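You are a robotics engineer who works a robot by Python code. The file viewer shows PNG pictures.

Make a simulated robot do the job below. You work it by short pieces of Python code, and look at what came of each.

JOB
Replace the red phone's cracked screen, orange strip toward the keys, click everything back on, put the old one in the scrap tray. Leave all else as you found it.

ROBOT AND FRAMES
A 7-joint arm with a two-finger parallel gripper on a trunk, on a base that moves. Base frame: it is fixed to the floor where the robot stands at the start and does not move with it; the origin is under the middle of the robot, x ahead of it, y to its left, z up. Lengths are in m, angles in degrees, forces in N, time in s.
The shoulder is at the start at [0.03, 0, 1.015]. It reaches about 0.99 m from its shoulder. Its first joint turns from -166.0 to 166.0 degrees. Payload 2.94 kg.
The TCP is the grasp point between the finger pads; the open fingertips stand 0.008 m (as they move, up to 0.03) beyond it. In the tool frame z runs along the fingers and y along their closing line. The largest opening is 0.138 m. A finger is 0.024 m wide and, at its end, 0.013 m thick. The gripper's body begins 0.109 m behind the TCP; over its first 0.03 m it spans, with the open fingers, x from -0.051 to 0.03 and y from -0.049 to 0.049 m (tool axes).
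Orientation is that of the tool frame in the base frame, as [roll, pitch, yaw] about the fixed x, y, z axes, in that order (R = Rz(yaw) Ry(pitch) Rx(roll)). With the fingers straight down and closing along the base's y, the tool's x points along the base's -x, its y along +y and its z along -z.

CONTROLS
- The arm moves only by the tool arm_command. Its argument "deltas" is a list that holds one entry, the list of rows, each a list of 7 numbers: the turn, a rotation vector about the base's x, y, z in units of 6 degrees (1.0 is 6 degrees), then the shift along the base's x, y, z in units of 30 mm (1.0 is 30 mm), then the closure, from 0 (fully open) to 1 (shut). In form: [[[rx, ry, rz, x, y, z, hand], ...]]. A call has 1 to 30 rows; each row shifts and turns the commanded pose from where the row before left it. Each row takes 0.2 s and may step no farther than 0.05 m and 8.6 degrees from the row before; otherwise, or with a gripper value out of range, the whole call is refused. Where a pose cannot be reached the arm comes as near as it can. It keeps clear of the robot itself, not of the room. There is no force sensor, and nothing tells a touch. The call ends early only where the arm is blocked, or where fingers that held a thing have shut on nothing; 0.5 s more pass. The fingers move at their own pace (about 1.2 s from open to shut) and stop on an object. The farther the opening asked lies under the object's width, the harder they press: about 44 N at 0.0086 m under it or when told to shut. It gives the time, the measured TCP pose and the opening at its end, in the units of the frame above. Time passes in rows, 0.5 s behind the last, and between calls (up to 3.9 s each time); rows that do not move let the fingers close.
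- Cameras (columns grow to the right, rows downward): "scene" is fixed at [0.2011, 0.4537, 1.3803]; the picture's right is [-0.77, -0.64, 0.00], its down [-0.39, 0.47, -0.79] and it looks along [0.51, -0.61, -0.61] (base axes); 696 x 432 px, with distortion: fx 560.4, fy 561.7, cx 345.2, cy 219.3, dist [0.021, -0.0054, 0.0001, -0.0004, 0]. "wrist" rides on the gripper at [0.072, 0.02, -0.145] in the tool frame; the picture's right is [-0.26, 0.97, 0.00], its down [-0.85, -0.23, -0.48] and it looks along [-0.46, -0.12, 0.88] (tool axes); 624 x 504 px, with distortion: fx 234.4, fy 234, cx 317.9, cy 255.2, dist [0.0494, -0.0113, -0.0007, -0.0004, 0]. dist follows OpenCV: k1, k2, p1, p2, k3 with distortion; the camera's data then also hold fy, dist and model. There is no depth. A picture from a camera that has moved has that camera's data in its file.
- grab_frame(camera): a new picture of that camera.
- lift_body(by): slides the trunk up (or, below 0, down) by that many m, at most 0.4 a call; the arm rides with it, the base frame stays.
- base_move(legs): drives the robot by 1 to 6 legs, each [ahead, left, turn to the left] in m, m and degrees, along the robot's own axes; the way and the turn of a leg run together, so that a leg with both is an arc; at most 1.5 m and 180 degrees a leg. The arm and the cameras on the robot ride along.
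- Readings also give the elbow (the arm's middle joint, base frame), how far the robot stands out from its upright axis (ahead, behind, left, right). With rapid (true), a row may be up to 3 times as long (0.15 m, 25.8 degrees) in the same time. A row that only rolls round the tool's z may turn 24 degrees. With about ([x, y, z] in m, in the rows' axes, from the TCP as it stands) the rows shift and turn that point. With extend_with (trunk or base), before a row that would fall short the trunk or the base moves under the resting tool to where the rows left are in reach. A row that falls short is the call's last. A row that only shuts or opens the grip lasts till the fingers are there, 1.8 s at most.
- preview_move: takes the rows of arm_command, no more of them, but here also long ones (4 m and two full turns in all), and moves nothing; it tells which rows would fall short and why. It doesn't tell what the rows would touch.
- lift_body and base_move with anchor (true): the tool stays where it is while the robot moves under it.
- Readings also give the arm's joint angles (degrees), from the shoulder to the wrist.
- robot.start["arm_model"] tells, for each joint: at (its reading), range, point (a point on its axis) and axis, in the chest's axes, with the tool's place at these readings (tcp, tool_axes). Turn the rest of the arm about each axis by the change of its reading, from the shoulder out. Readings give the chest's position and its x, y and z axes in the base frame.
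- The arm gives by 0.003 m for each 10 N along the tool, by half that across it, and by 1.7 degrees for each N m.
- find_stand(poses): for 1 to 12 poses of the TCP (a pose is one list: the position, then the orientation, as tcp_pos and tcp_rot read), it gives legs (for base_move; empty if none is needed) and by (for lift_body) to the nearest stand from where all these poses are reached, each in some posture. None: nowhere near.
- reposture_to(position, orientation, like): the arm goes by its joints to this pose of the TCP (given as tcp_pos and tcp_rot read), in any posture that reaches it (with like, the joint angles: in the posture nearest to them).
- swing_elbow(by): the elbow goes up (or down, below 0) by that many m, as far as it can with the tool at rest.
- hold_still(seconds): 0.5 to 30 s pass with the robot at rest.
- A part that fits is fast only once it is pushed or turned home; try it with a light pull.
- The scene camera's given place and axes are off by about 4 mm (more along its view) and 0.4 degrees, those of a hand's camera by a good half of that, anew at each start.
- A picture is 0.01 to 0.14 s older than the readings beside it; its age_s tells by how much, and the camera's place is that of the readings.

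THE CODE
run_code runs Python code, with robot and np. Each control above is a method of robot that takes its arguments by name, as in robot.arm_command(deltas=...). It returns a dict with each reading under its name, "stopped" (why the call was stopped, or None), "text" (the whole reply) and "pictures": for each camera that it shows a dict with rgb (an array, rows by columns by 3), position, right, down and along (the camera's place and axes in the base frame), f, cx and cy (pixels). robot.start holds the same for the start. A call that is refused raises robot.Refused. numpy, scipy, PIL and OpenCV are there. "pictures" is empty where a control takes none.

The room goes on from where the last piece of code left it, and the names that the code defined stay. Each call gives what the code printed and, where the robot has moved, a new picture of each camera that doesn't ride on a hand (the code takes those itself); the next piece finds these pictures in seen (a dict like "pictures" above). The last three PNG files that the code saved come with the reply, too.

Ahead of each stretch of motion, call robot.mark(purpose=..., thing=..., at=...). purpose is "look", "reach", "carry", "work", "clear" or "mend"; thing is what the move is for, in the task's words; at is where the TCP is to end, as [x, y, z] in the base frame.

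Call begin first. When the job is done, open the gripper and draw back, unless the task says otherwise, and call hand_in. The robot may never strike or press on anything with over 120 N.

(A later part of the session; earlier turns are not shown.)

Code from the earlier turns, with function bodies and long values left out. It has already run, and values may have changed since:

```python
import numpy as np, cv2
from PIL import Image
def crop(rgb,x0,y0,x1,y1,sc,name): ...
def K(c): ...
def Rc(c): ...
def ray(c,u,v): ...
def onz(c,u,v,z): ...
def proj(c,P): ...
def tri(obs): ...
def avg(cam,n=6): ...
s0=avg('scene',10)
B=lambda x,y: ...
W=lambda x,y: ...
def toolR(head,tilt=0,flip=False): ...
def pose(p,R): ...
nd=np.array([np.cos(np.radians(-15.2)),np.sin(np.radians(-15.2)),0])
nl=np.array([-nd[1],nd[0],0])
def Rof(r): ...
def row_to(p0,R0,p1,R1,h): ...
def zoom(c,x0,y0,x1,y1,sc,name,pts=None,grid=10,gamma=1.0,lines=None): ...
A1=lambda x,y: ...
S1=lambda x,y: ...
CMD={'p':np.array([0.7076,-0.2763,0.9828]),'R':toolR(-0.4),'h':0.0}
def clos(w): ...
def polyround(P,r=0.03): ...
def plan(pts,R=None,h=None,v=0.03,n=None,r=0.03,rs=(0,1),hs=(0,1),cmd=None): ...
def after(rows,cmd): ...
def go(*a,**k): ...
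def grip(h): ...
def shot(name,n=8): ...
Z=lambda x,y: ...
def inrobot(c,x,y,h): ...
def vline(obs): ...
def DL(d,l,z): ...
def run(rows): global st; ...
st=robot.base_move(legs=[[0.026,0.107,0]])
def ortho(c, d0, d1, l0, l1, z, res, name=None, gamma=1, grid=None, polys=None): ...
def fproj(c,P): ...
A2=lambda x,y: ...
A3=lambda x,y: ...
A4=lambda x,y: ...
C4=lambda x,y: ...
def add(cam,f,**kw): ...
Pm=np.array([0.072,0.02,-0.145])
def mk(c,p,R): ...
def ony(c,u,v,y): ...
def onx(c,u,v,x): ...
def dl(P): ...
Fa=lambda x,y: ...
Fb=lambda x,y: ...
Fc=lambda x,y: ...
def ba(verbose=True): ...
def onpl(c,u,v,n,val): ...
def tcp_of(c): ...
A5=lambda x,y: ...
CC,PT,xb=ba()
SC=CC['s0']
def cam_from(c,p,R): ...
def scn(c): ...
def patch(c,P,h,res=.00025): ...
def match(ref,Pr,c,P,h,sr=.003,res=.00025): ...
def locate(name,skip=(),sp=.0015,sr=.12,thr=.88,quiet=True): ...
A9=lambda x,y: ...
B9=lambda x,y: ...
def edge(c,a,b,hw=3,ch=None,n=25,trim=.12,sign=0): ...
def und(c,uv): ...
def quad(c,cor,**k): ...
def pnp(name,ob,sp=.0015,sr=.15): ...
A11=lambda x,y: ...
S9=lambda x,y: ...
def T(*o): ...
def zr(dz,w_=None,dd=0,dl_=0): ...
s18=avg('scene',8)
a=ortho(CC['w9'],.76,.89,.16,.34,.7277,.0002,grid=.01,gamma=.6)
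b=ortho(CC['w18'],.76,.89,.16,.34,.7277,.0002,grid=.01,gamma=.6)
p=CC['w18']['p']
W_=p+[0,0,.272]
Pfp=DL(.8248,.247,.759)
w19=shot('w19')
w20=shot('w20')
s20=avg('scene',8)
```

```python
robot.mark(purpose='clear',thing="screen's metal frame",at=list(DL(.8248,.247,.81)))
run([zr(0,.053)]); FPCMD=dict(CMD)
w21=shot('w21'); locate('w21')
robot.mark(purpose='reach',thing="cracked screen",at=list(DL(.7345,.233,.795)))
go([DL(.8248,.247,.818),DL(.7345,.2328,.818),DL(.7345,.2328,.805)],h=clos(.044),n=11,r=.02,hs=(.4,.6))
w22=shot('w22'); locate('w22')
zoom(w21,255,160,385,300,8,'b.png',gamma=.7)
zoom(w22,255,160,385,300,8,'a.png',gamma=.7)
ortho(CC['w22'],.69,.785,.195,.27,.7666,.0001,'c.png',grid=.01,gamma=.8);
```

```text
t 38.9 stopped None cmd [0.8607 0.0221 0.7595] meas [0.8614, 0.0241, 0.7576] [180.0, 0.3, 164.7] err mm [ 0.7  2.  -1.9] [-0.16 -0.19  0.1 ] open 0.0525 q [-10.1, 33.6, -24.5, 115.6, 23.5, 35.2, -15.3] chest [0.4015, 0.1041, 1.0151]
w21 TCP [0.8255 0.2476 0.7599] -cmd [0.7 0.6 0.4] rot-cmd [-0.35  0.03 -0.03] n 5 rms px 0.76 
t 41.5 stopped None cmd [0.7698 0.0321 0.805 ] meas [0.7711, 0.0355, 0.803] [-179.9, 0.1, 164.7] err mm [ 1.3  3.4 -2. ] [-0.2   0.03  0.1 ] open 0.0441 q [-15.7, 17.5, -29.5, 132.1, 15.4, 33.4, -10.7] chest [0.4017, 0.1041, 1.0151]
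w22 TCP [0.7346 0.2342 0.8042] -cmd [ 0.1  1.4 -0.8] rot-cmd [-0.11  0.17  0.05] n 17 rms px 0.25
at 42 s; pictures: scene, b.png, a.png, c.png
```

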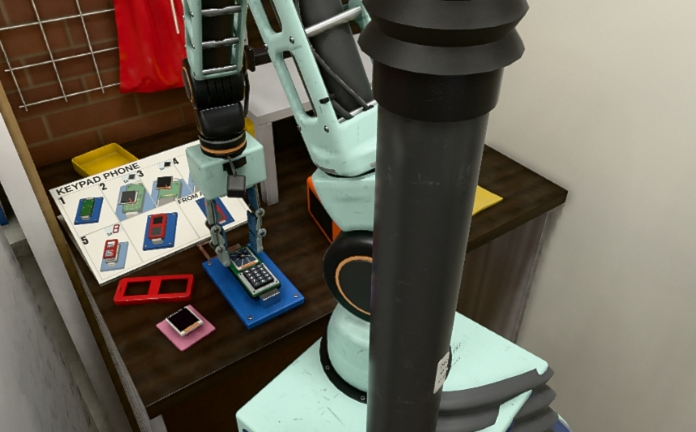

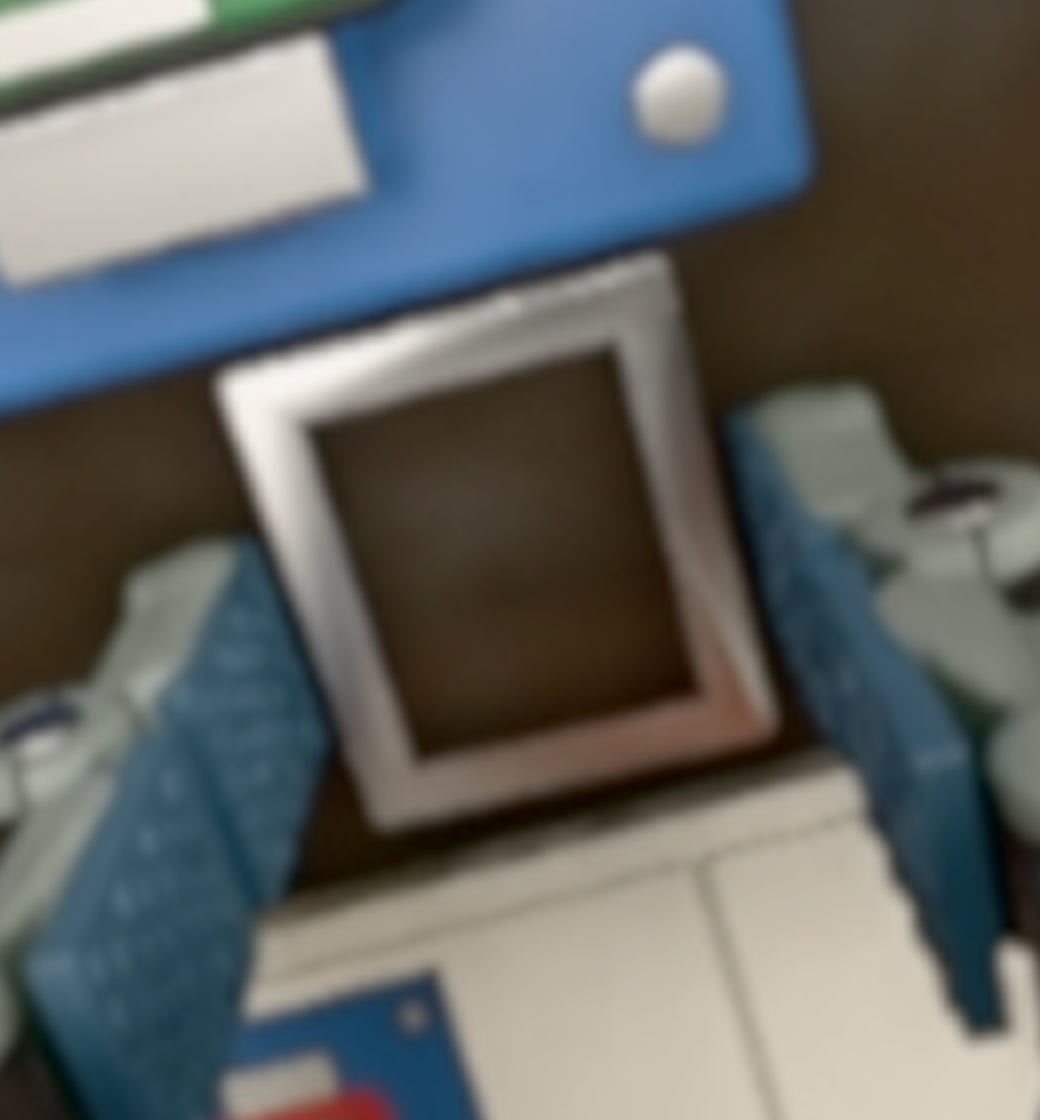

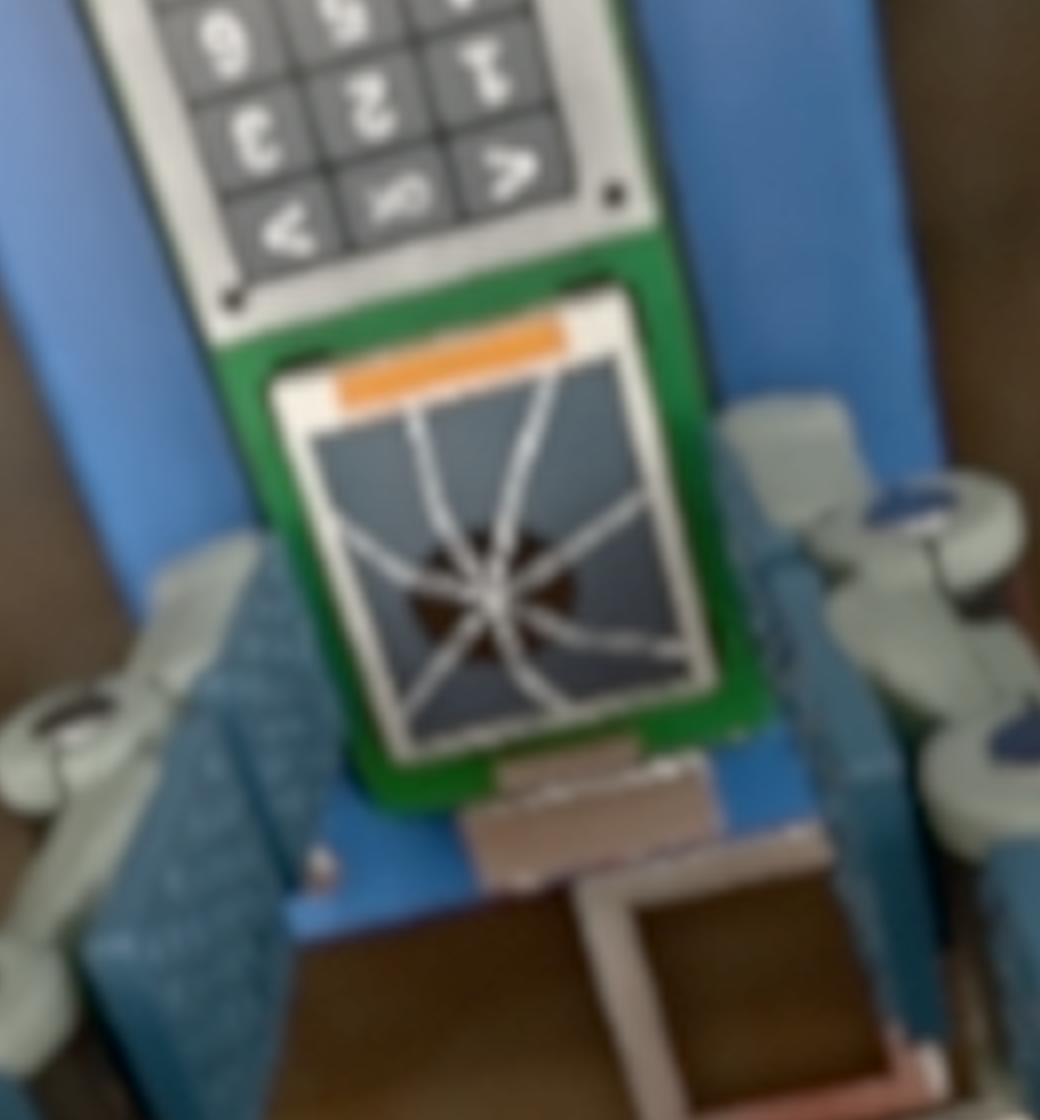

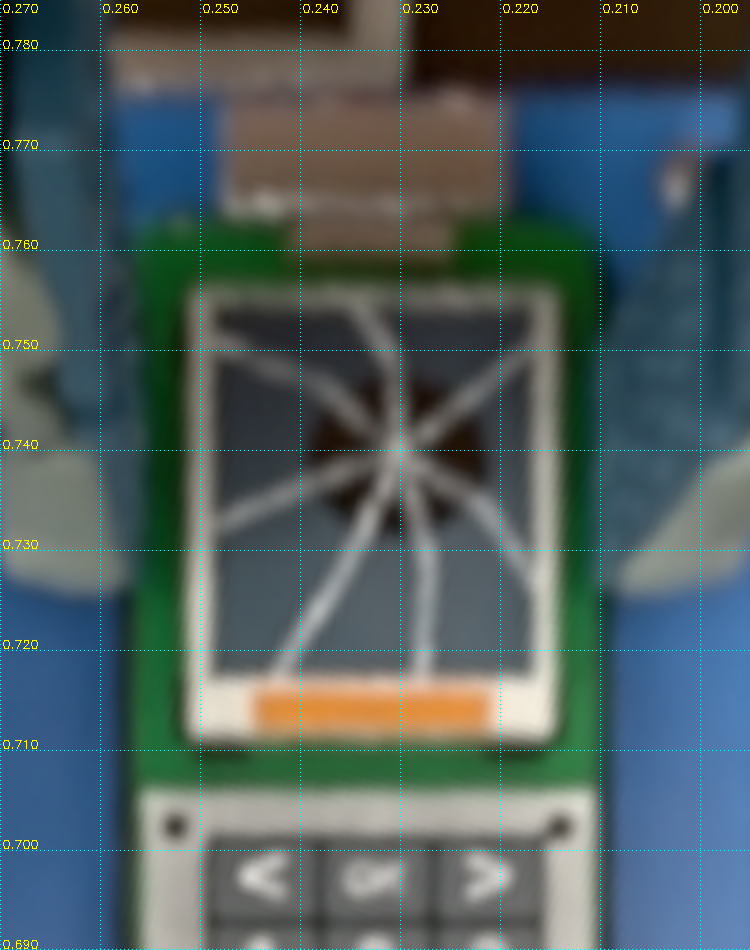

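```python
CMD['p']=CMD['p']+DL(.0003,.0008,-.0006)
for c_ in (FPCMD,): c_['p']=c_['p']+DL(.0003,.0008,-.0006)
robot.mark(purpose='reach',thing="cracked screen",at=list(DL(.734,.2328,.7943)))
go([DL(.734,.2326,.7941)],n=4)
w23=shot('w23'); locate('w23')
run([zr(0,.029),zr(0,.029)])
w24=shot('w24'); locate('w24')
zoom(w23,255,160,385,300,8,'a.png',gamma=.7)
zoom(w24,255,160,385,300,8,'b.png',gamma=.7)
```

```text
t 42.5 stopped None cmd [0.7693 0.032  0.7941] meas [0.7704, 0.0334, 0.7949] [-180.0, 0.1, 164.7] err mm [1.1 1.4 0.8] [-0.11  0.    0.1 ] open 0.0441 q [-14.5, 18.8, -28.6, 132.3, 16.8, 32.1, -12.2] chest [0.4016, 0.1042, 1.0152]
w23 TCP [0.7351 0.2326 0.7959] -cmd [1.1 0.  1.8] rot-cmd [-0.14  0.16  0.03] n 17 rms px 0.3 
t 43.7 stopped None cmd [0.7693 0.032  0.7941] meas [0.7706, 0.0336, 0.795] [180.0, 0.2, 164.5] err mm [1.3 1.6 0.9] [-0.13 -0.09 -0.1 ] open 0.036 q [-14.5, 18.8, -28.6, 132.3, 16.9, 32.2, -12.2] chest [0.4016, 0.1042, 1.0151]
w24 TCP [0.7352 0.2329 0.796 ] -cmd [1.2 0.3 1.9] rot-cmd [-0.01  0.14 -0.1 ] n 17 rms px 0.24
at 44 s; pictures: scene, a.png, b.png
```

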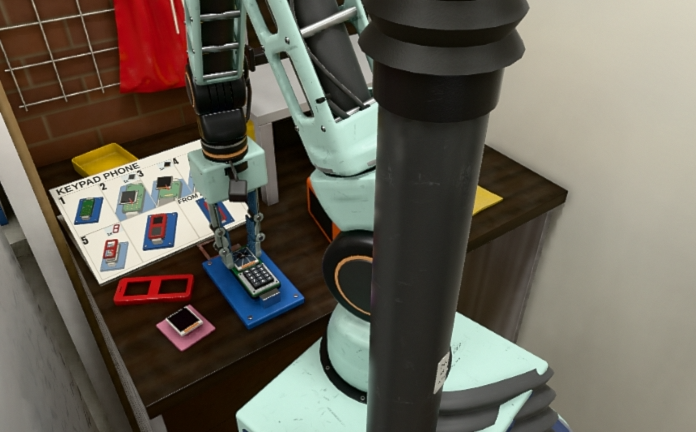

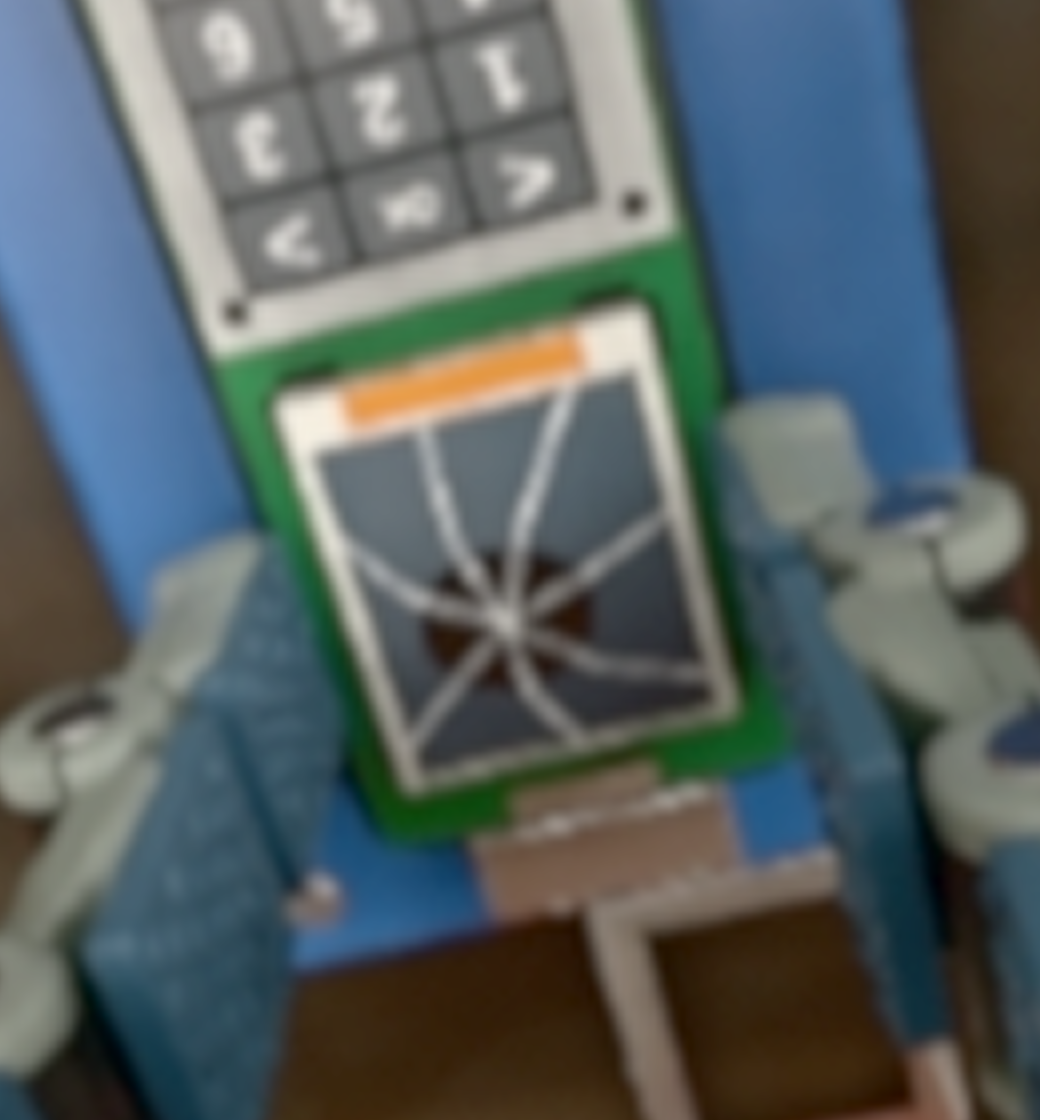

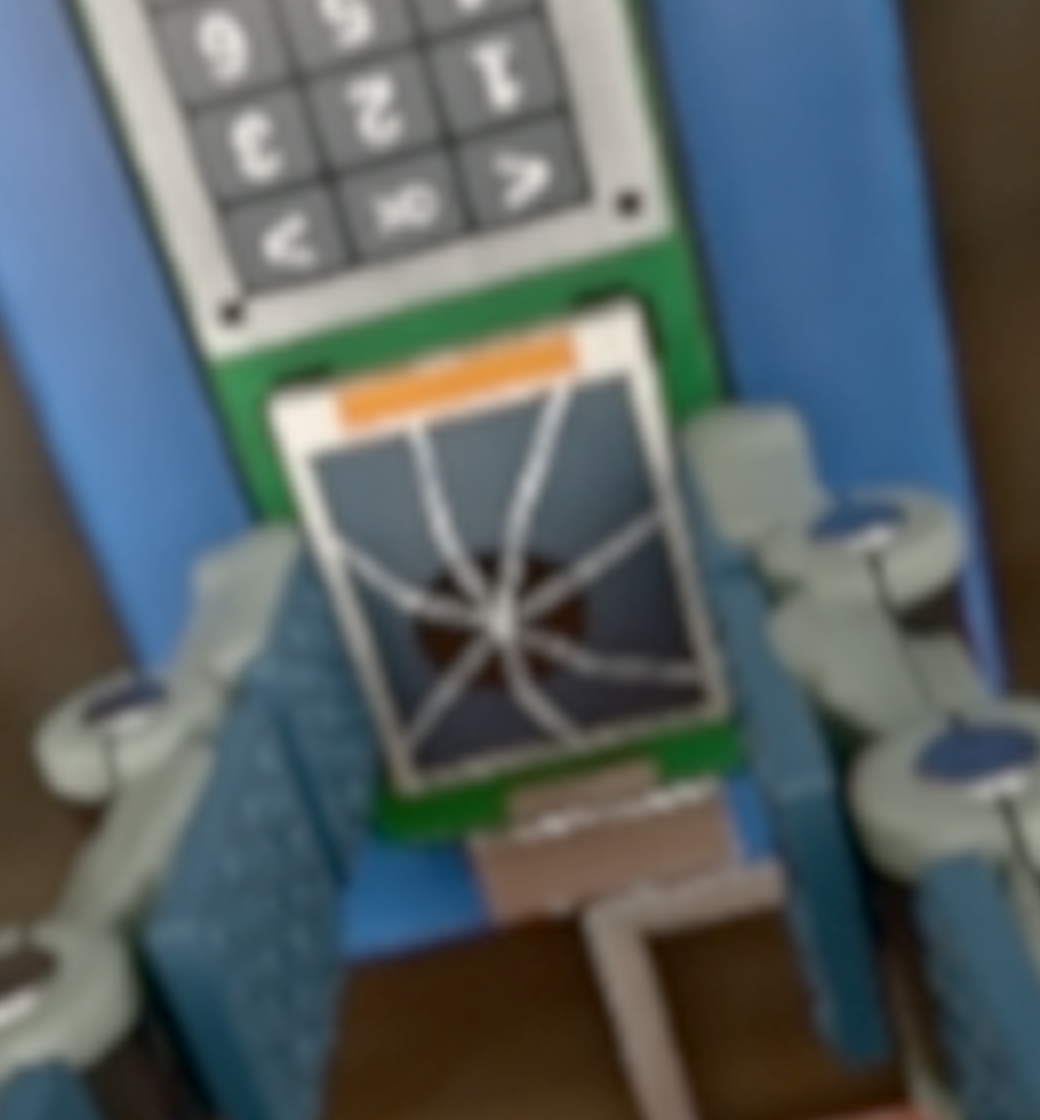

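```python
robot.mark(purpose='work',thing="cracked screen (lift it out)",at=list(DL(.734,.2326,.815)))
run([zr(dz) for dz in (.0015,.002,.002,.002,.003,.004,.004,.003)])
w25=shot('w25'); locate('w25')
zoom(w25,255,160,385,300,8,'a.png',gamma=.7)
s25=avg('scene',8); zoom(s25,212,225,292,295,15,'c.png',gamma=.7)
zoom(s0,20,60,240,220,6,'b.png',gamma=.55)
```

```text
t 45.6 stopped None cmd [0.7693 0.032  0.8156] meas [0.7683, 0.0318, 0.8159] [179.9, 0.2, 164.6] err mm [-1.  -0.2  0.3] [-0.04 -0.12  0.  ] open 0.036 q [-16.0, 15.5, -30.3, 132.0, 13.7, 35.2, -9.6] chest [0.4016, 0.1041, 1.0151]
w25 TCP [0.7339 0.2313 0.8156] -cmd [-0.1 -1.3 -0. ] rot-cmd [-0.05  0.06 -0.05] n 17 rms px 0.2
at 46 s; pictures: scene, a.png, c.png, b.png
```

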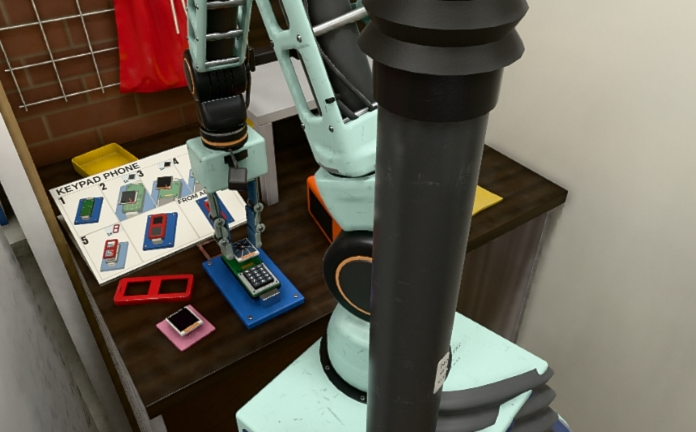

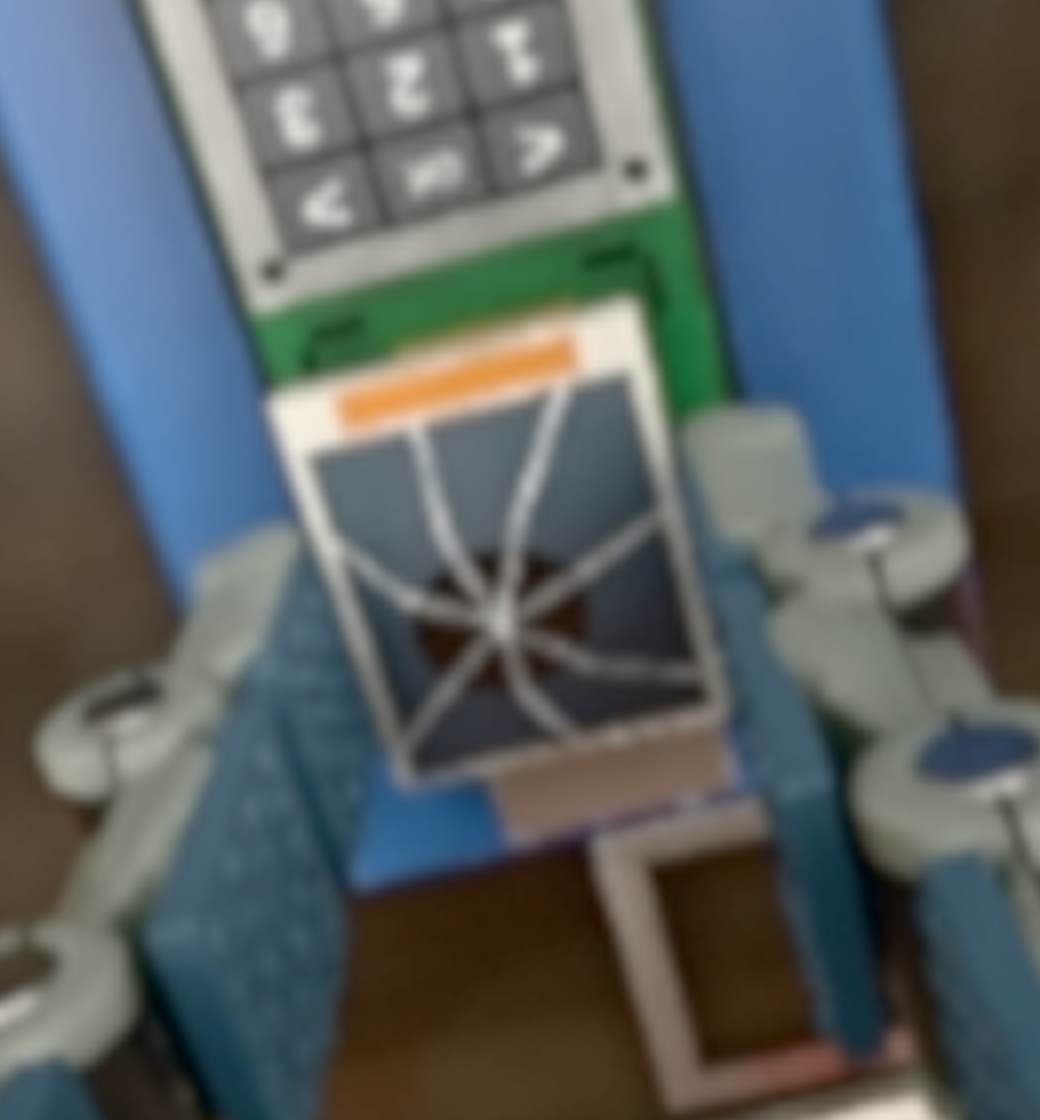

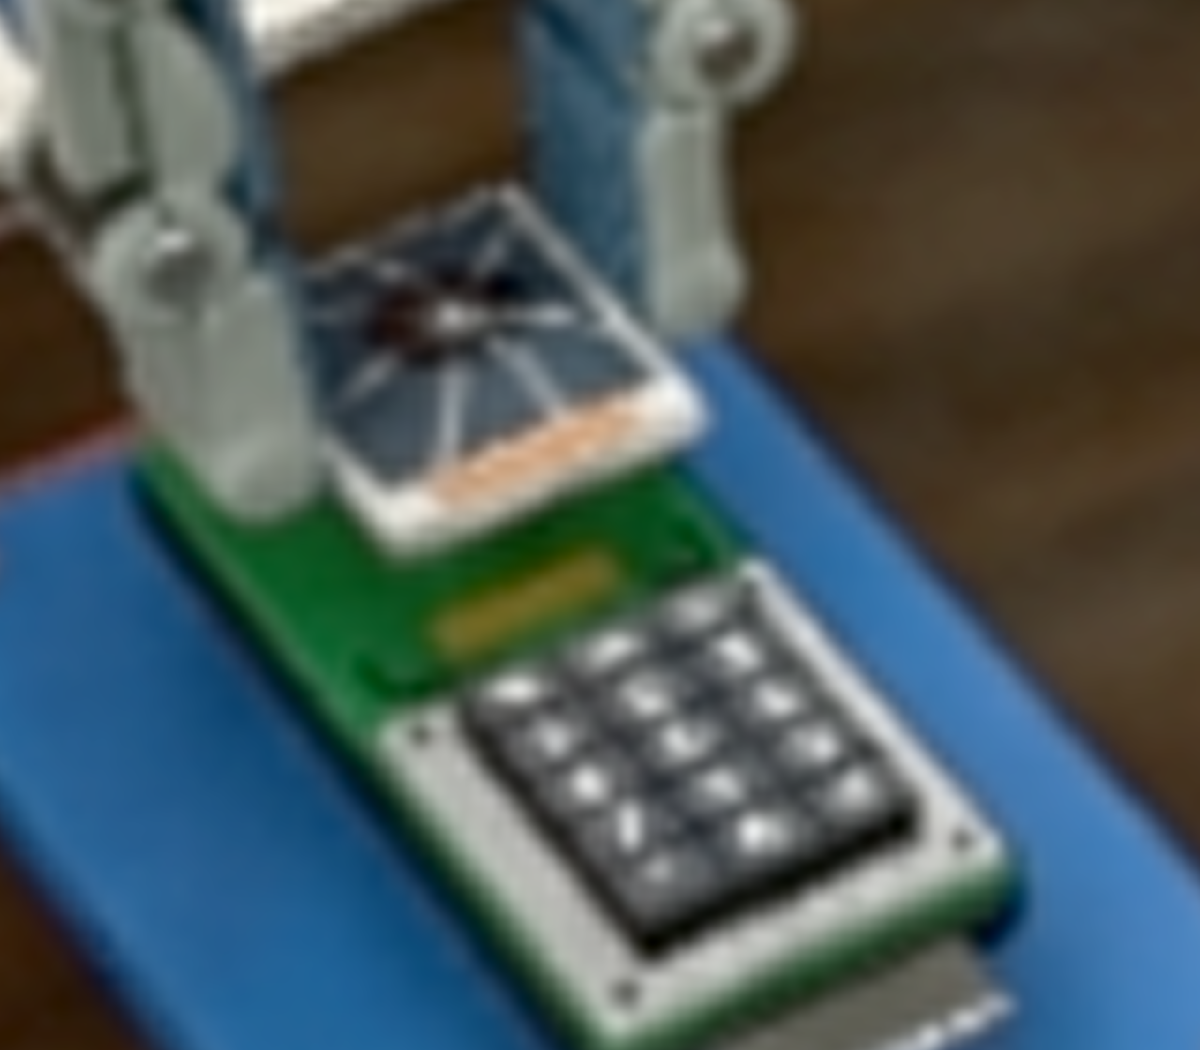

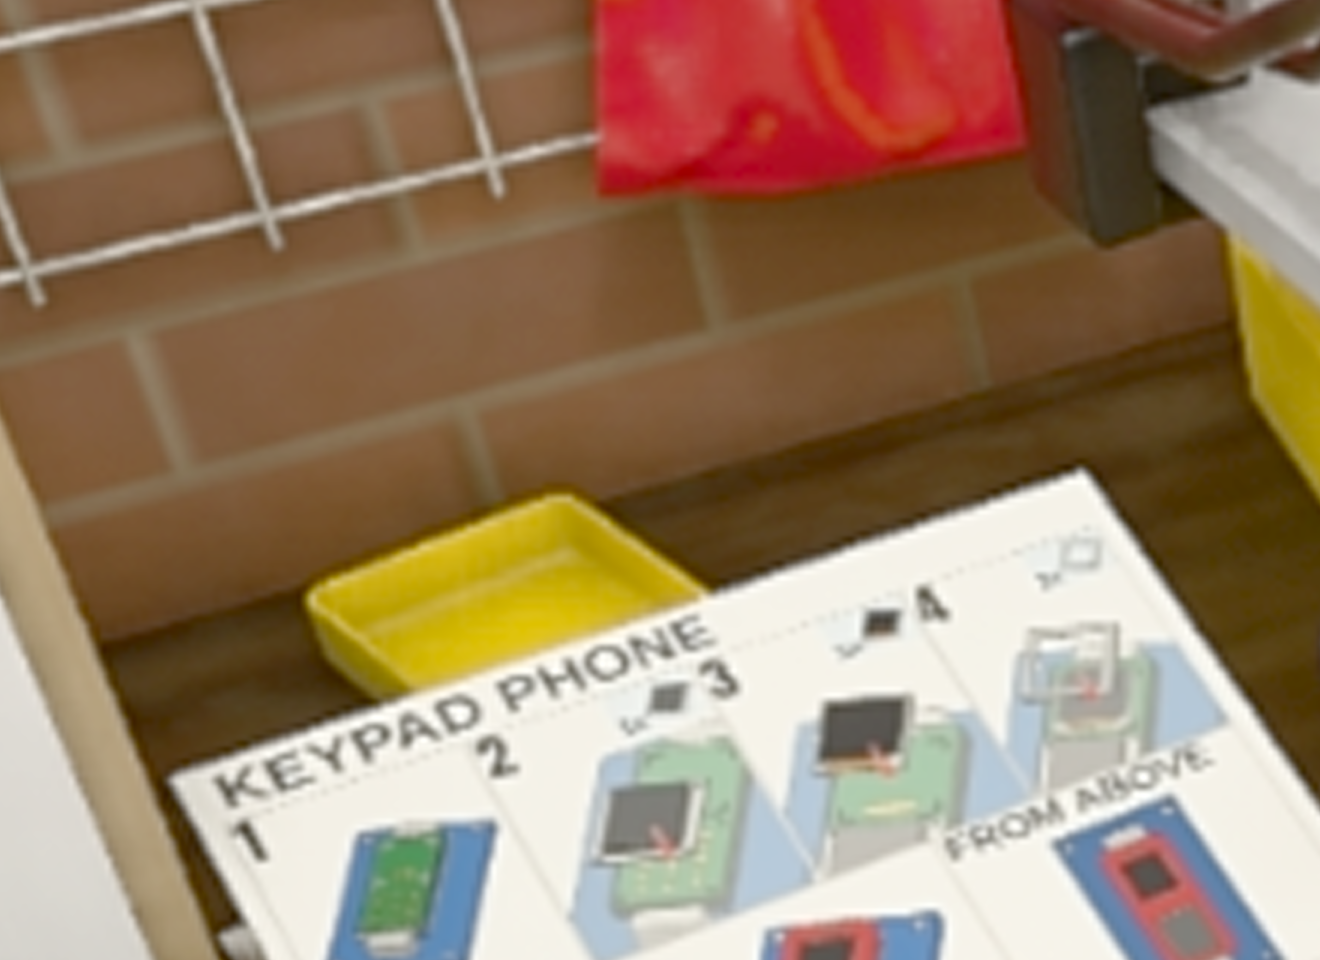

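```python
Tz=lambda x,y:(20+x/6,60+y/6)
for z in(.745,.752,.76): print(z,[dl(onz(SC,*Tz(*q),z)) for q in[(298,595),(562,487),(712,595)]])
print('floor',[dl(onz(SC,*Tz(*q),.730)) for q in[(362,632),(575,550)]])
print('card top',dl(onz(SC,*Tz(1083,467),.812)),'wall',dl(onz(SC,*Tz(200,615),.7277)),dl(onz(SC,*Tz(1000,382),.7277)),'bag',dl(onpl(SC,*Tz(598,195),nd,1.24)),'grid',dl(onpl(SC,*Tz(270,215),nd,1.27)))
Rt1=toolR(-12,32); 
rows=plan([DL(.80,.285,.865),DL(1.02,.315,.885),DL(1.085,.317,.872)],R=Rt1,n=18,r=.08,rs=(.1,.85))
print(robot.preview_move(deltas=[rows])['text'])
c=dict(CMD); pts=[]
for r_ in rows:
    c=after([r_],c); Wp=c['p']+c['R'].apply([0,0,-.272]); pts.append(Wp)
    print(dl(c['p']),'wrist',dl(Wp),'cam',dl(c['p']+c['R'].apply(Pm)),'low edge',dl(c['p']+c['R'].apply([.024,0,.035])))
rows2=plan([DL(1.16,.317,.775)],R=toolR(-12,20),n=8,cmd=c)
print(robot.preview_move(deltas=[rows+rows2])['text'])
for r_ in rows2:
    c=after([r_],c); pts.append(c['p']+c['R'].apply([0,0,-.272]))
zoom(s0,0,0,348,300,3.5,'a.png',gamma=.6,pts=fproj(SC,np.array(pts)))
```

```text
0.745 [array([1.2489, 0.3809, 0.745 ]), array([1.2719, 0.2817, 0.745 ]), array([1.1656, 0.2618, 0.745 ])]
0.752 [array([1.2359, 0.3821, 0.752 ]), array([1.2587, 0.284 , 0.752 ]), array([1.1535, 0.2643, 0.752 ])]
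0.76 [array([1.2211, 0.3835, 0.76  ]), array([1.2435, 0.2866, 0.76  ]), array([1.1397, 0.2671, 0.76  ])]
floor [array([1.238 , 0.3663, 0.73  ]), array([1.2513, 0.2871, 0.73  ])]
card top [1.0587 0.1568 0.812 ] wall [1.287  0.4101 0.7277] [1.2885 0.1069 0.7277] bag [1.24   0.2485 0.8648] grid [1.27   0.3475 0.8724]
every row is in reach
[0.7363 0.2344 0.8173] wrist [0.7359 0.2339 1.0893] cam [0.6642 0.2544 0.9623] low edge [0.7123 0.2346 0.7823]
[0.7428 0.2396 0.8222] wrist [0.7425 0.2391 1.0942] cam [0.6707 0.2596 0.9672] low edge [0.7189 0.2398 0.7872]
[0.7531 0.2478 0.8299] wrist [0.7527 0.2473 1.1019] cam [0.681  0.2678 0.9748] low edge [0.7291 0.2479 0.7949]
[0.7665 0.2584 0.84  ] wrist [0.7609 0.2578 1.1119] cam [0.6916 0.2782 0.9835] low edge [0.7433 0.2586 0.8045]
[0.7845 0.2699 0.8506] wrist [0.7662 0.2689 1.122 ] cam [0.7028 0.2891 0.9905] low edge [0.7629 0.2699 0.8141]
[0.8078 0.2799 0.8595] wrist [0.7754 0.2784 1.1296] cam [0.7188 0.2985 0.995 ] low edge [0.7882 0.2798 0.8219]
[0.8352 0.2878 0.8662] wrist [0.7874 0.2857 1.1339] cam [0.7386 0.3057 0.9963] low edge [0.8178 0.2877 0.8275]
[0.8652 0.2937 0.8707] wrist [0.8014 0.291  1.1352] cam [0.7608 0.3108 0.9949] low edge [0.8501 0.2936 0.8311]
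[0.8964 0.2981 0.8738] wrist [0.8165 0.2946 1.1337] cam [0.7844 0.3144 0.9913] low edge [0.8837 0.298  0.8333]
[0.9276 0.3024 0.8766] wrist [0.8319 0.2979 1.1311] cam [0.8085 0.3178 0.987 ] low edge [0.9175 0.3022 0.8354]
[0.9581 0.3065 0.8792] wrist [0.8473 0.301  1.1276] cam [0.8325 0.321  0.9823] low edge [0.9505 0.3063 0.8375]
[0.9872 0.3102 0.881 ] wrist [0.8624 0.3037 1.1226] cam [0.8558 0.3237 0.9768] low edge [0.9819 0.31   0.8389]
[1.014  0.3131 0.8816] wrist [0.8767 0.3057 1.1163] cam [0.8777 0.3259 0.9703] low edge [1.0109 0.313  0.8392]
[1.0377 0.3152 0.8805] wrist [0.8937 0.3072 1.1112] cam [0.8989 0.3275 0.9653] low edge [1.0359 0.3151 0.8381]
[1.0573 0.3161 0.8775] wrist [0.9134 0.3081 1.1082] cam [0.9185 0.3284 0.9624] low edge [1.0555 0.316  0.8351]
[1.0722 0.3166 0.8746] wrist [0.9283 0.3086 1.1052] cam [0.9334 0.3289 0.9594] low edge [1.0704 0.3165 0.8322]
[1.0817 0.3169 0.8727] wrist [0.9378 0.3089 1.1033] cam [0.9429 0.3292 0.9575] low edge [1.0799 0.3168 0.8303]
[1.085 0.317 0.872] wrist [0.9411 0.309  1.1027] cam [0.9462 0.3293 0.9568] low edge [1.0832 0.3169 0.8296]
every row is in reach
at 46 s; pictures: scene, a.png
```

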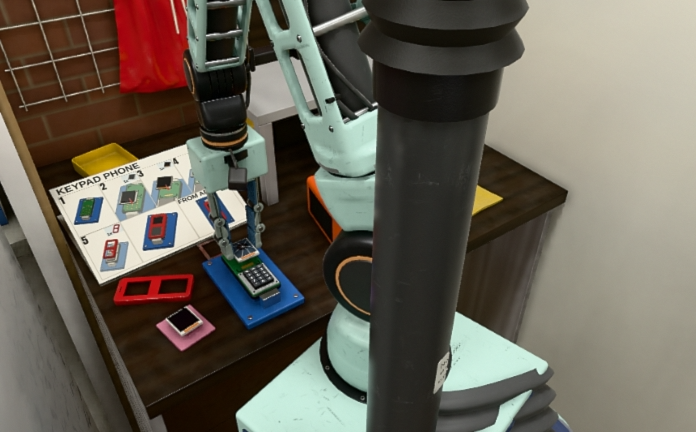

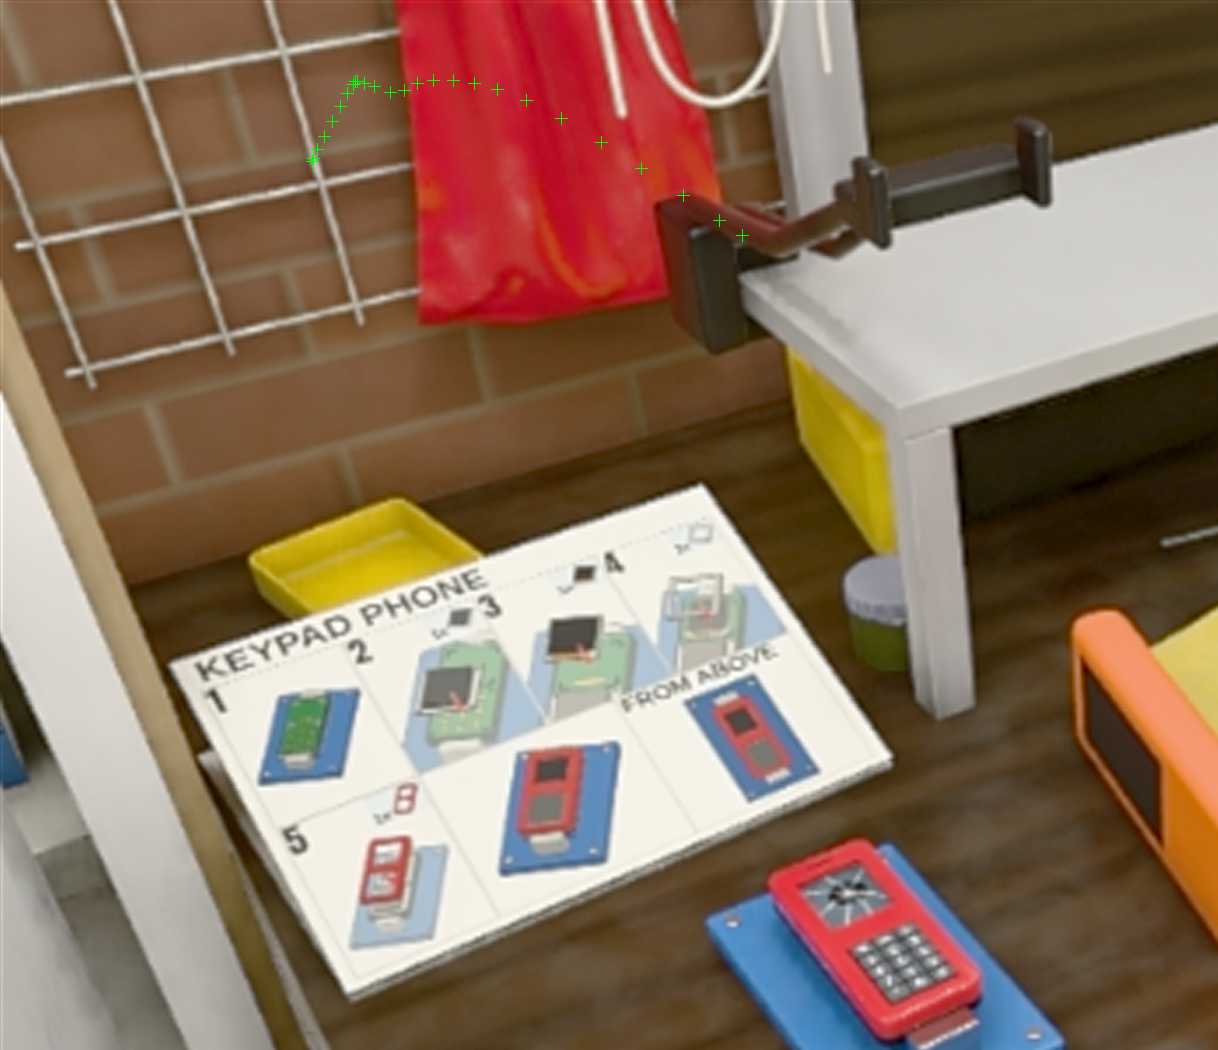

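```python
robot.mark(purpose='carry',thing="cracked screen to the scrap tray",at=list(DL(1.16,.317,.772)))
run(plan([DL(.785,.302,.86),DL(1.02,.32,.888),DL(1.09,.32,.873)],R=Rt1,n=19,r=.07,rs=(.1,.85)))
w26=shot('w26'); CC['w26']=cam_from(w26,CMD['p'],CMD['R']); print(dl(np.array(st['elbow'])))
zoom(w26,0,0,624,504,2,'a.png',gamma=.7)
```

```text
t 49.9 stopped None cmd [1.1358 0.023  0.873 ] meas [1.1353, 0.0238, 0.8723] [179.8, 32.3, 168.2] err mm [-0.5  0.8 -0.7] [ 0.1  -0.33  0.31] open 0.036 q [-8.8, 41.0, -20.4, 84.9, 21.4, 24.8, -8.6] chest [0.4016, 0.1041, 1.0152]
[0.6339 0.3049 1.2652]
at 50 s; pictures: scene, a.png
```

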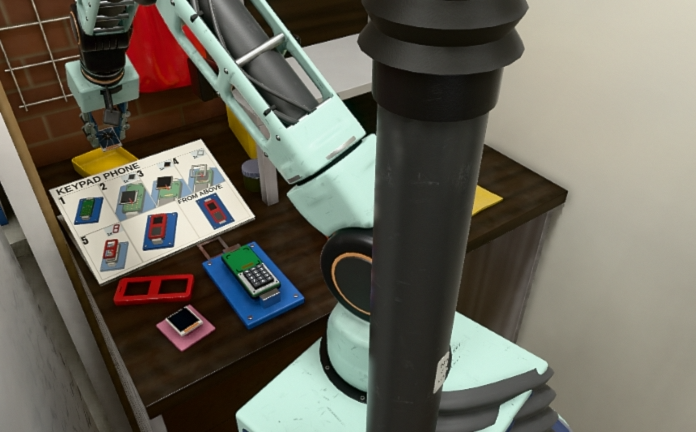

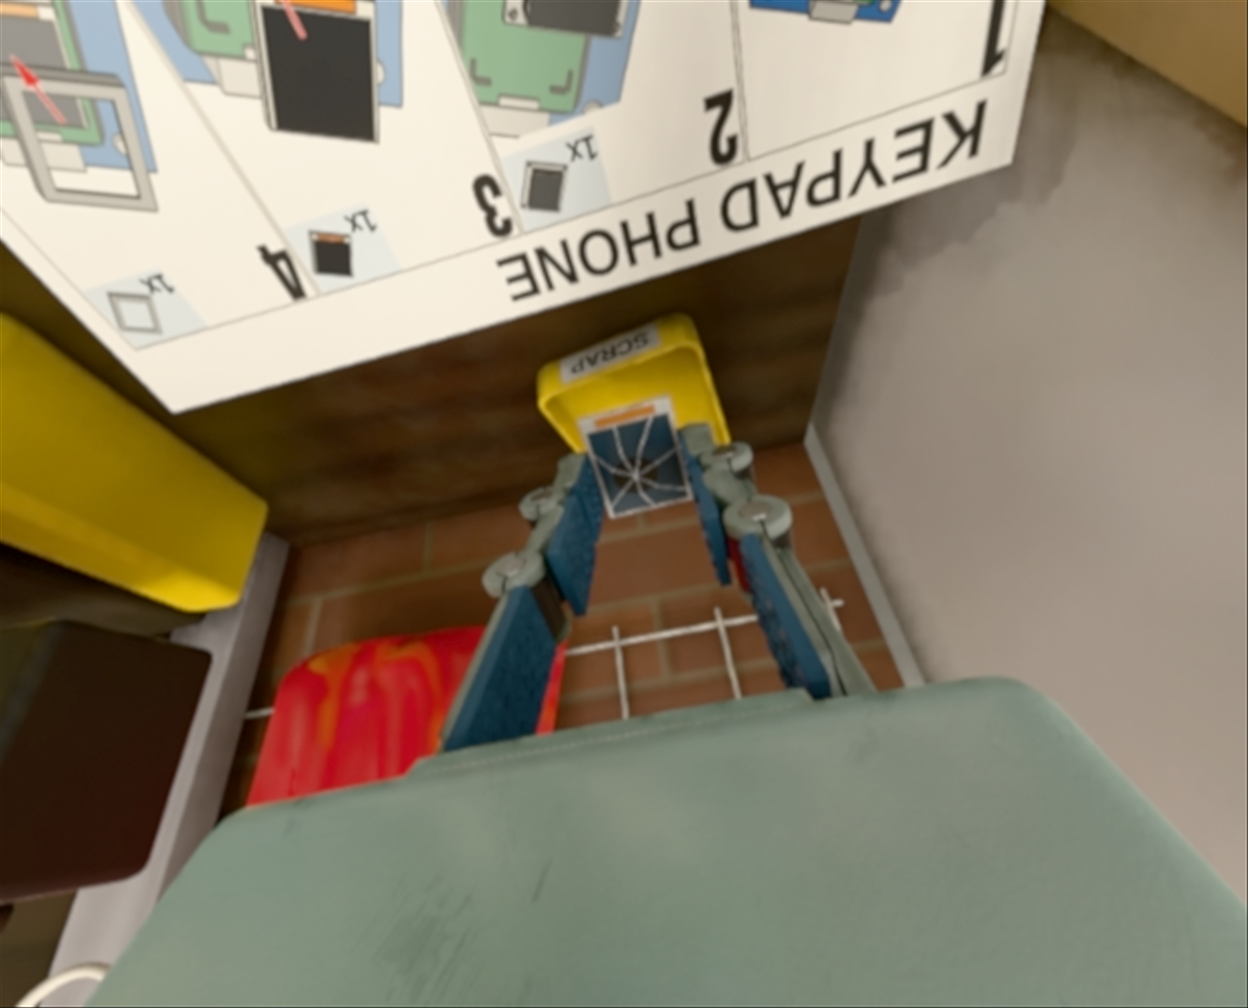

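```python
zoom(w26,255,145,375,235,9,'a.png')
a=ortho(CC['w26'],1.08,1.28,.22,.42,.752,.0003,grid=.02); b=ortho(scn(s0),1.08,1.28,.22,.42,.752,.0003,grid=.02)
Image.fromarray(np.hstack([a,b])).save('b.png')
```

```text
at 50 s; pictures: a.png, b.png
```

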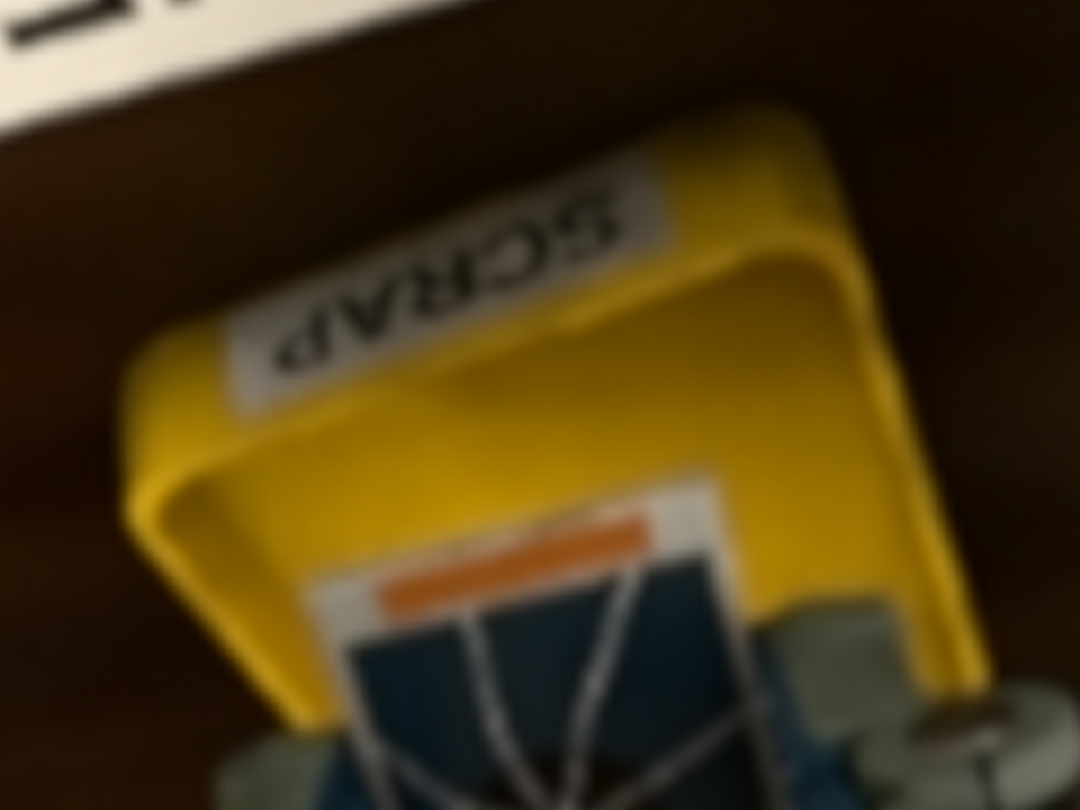

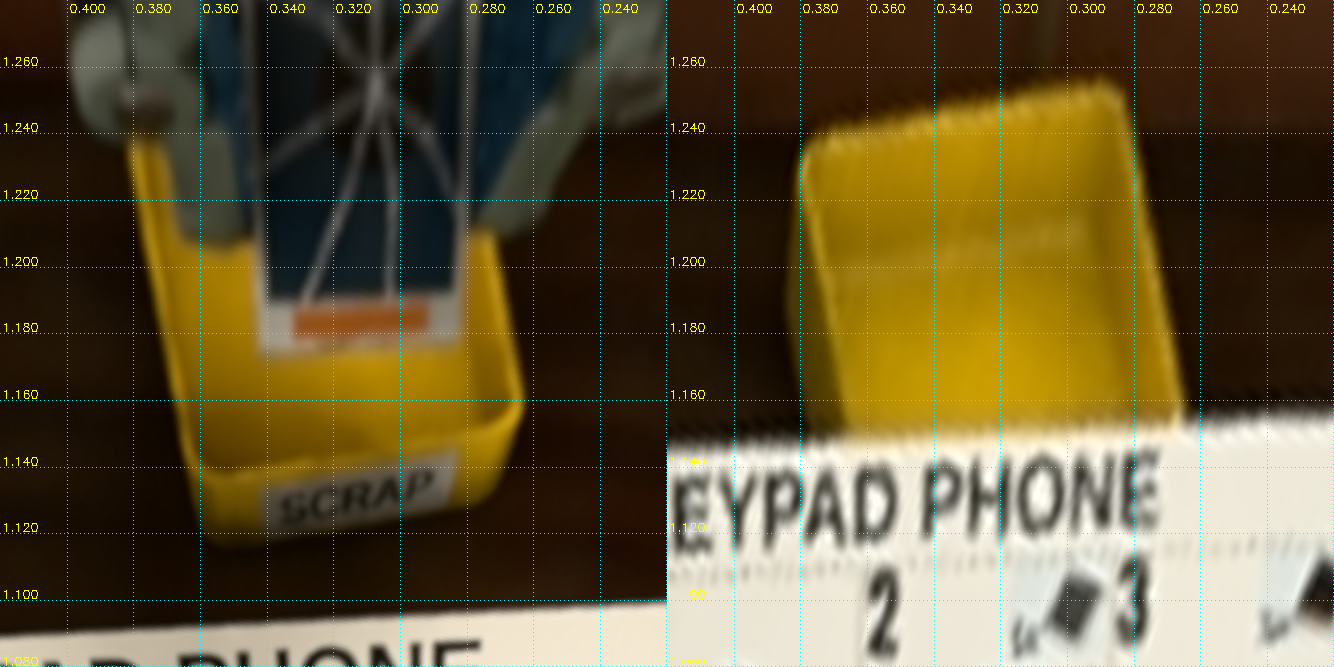

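```python
Ptr=DL(1.176,.3188,.773)
rows=plan([DL(1.172,.3185,.85),Ptr],R=toolR(-5.5,22),n=11,r=.04,rs=(0,.85))
t=robot.preview_move(deltas=[rows])['text']; print(t)
assert t.startswith('every')
robot.mark(purpose='carry',thing="cracked screen to the scrap tray",at=list(Ptr))
run(rows)
w27=shot('w27'); print(dl(np.array(st['elbow'])))
zoom(w27,200,120,440,340,5,'a.png',gamma=.7)
s27=avg('scene',6); zoom(s27,40,80,190,210,7,'c.png',gamma=.7)
```

```text
every row is in reach
t 52.6 stopped None cmd [ 1.2184 -0.0007  0.773 ] meas [1.2173, 0.0009, 0.7717] [-179.9, 22.1, 174.6] err mm [-1.1  1.6 -1.3] [-0.1  -0.09  0.06] open 0.036 q [1.9, 70.0, -16.4, 40.6, 20.3, 49.1, -10.1] chest [0.4018, 0.1041, 1.0152]
[0.733  0.2789 1.1047]
at 53 s; pictures: scene, a.png, c.png
```

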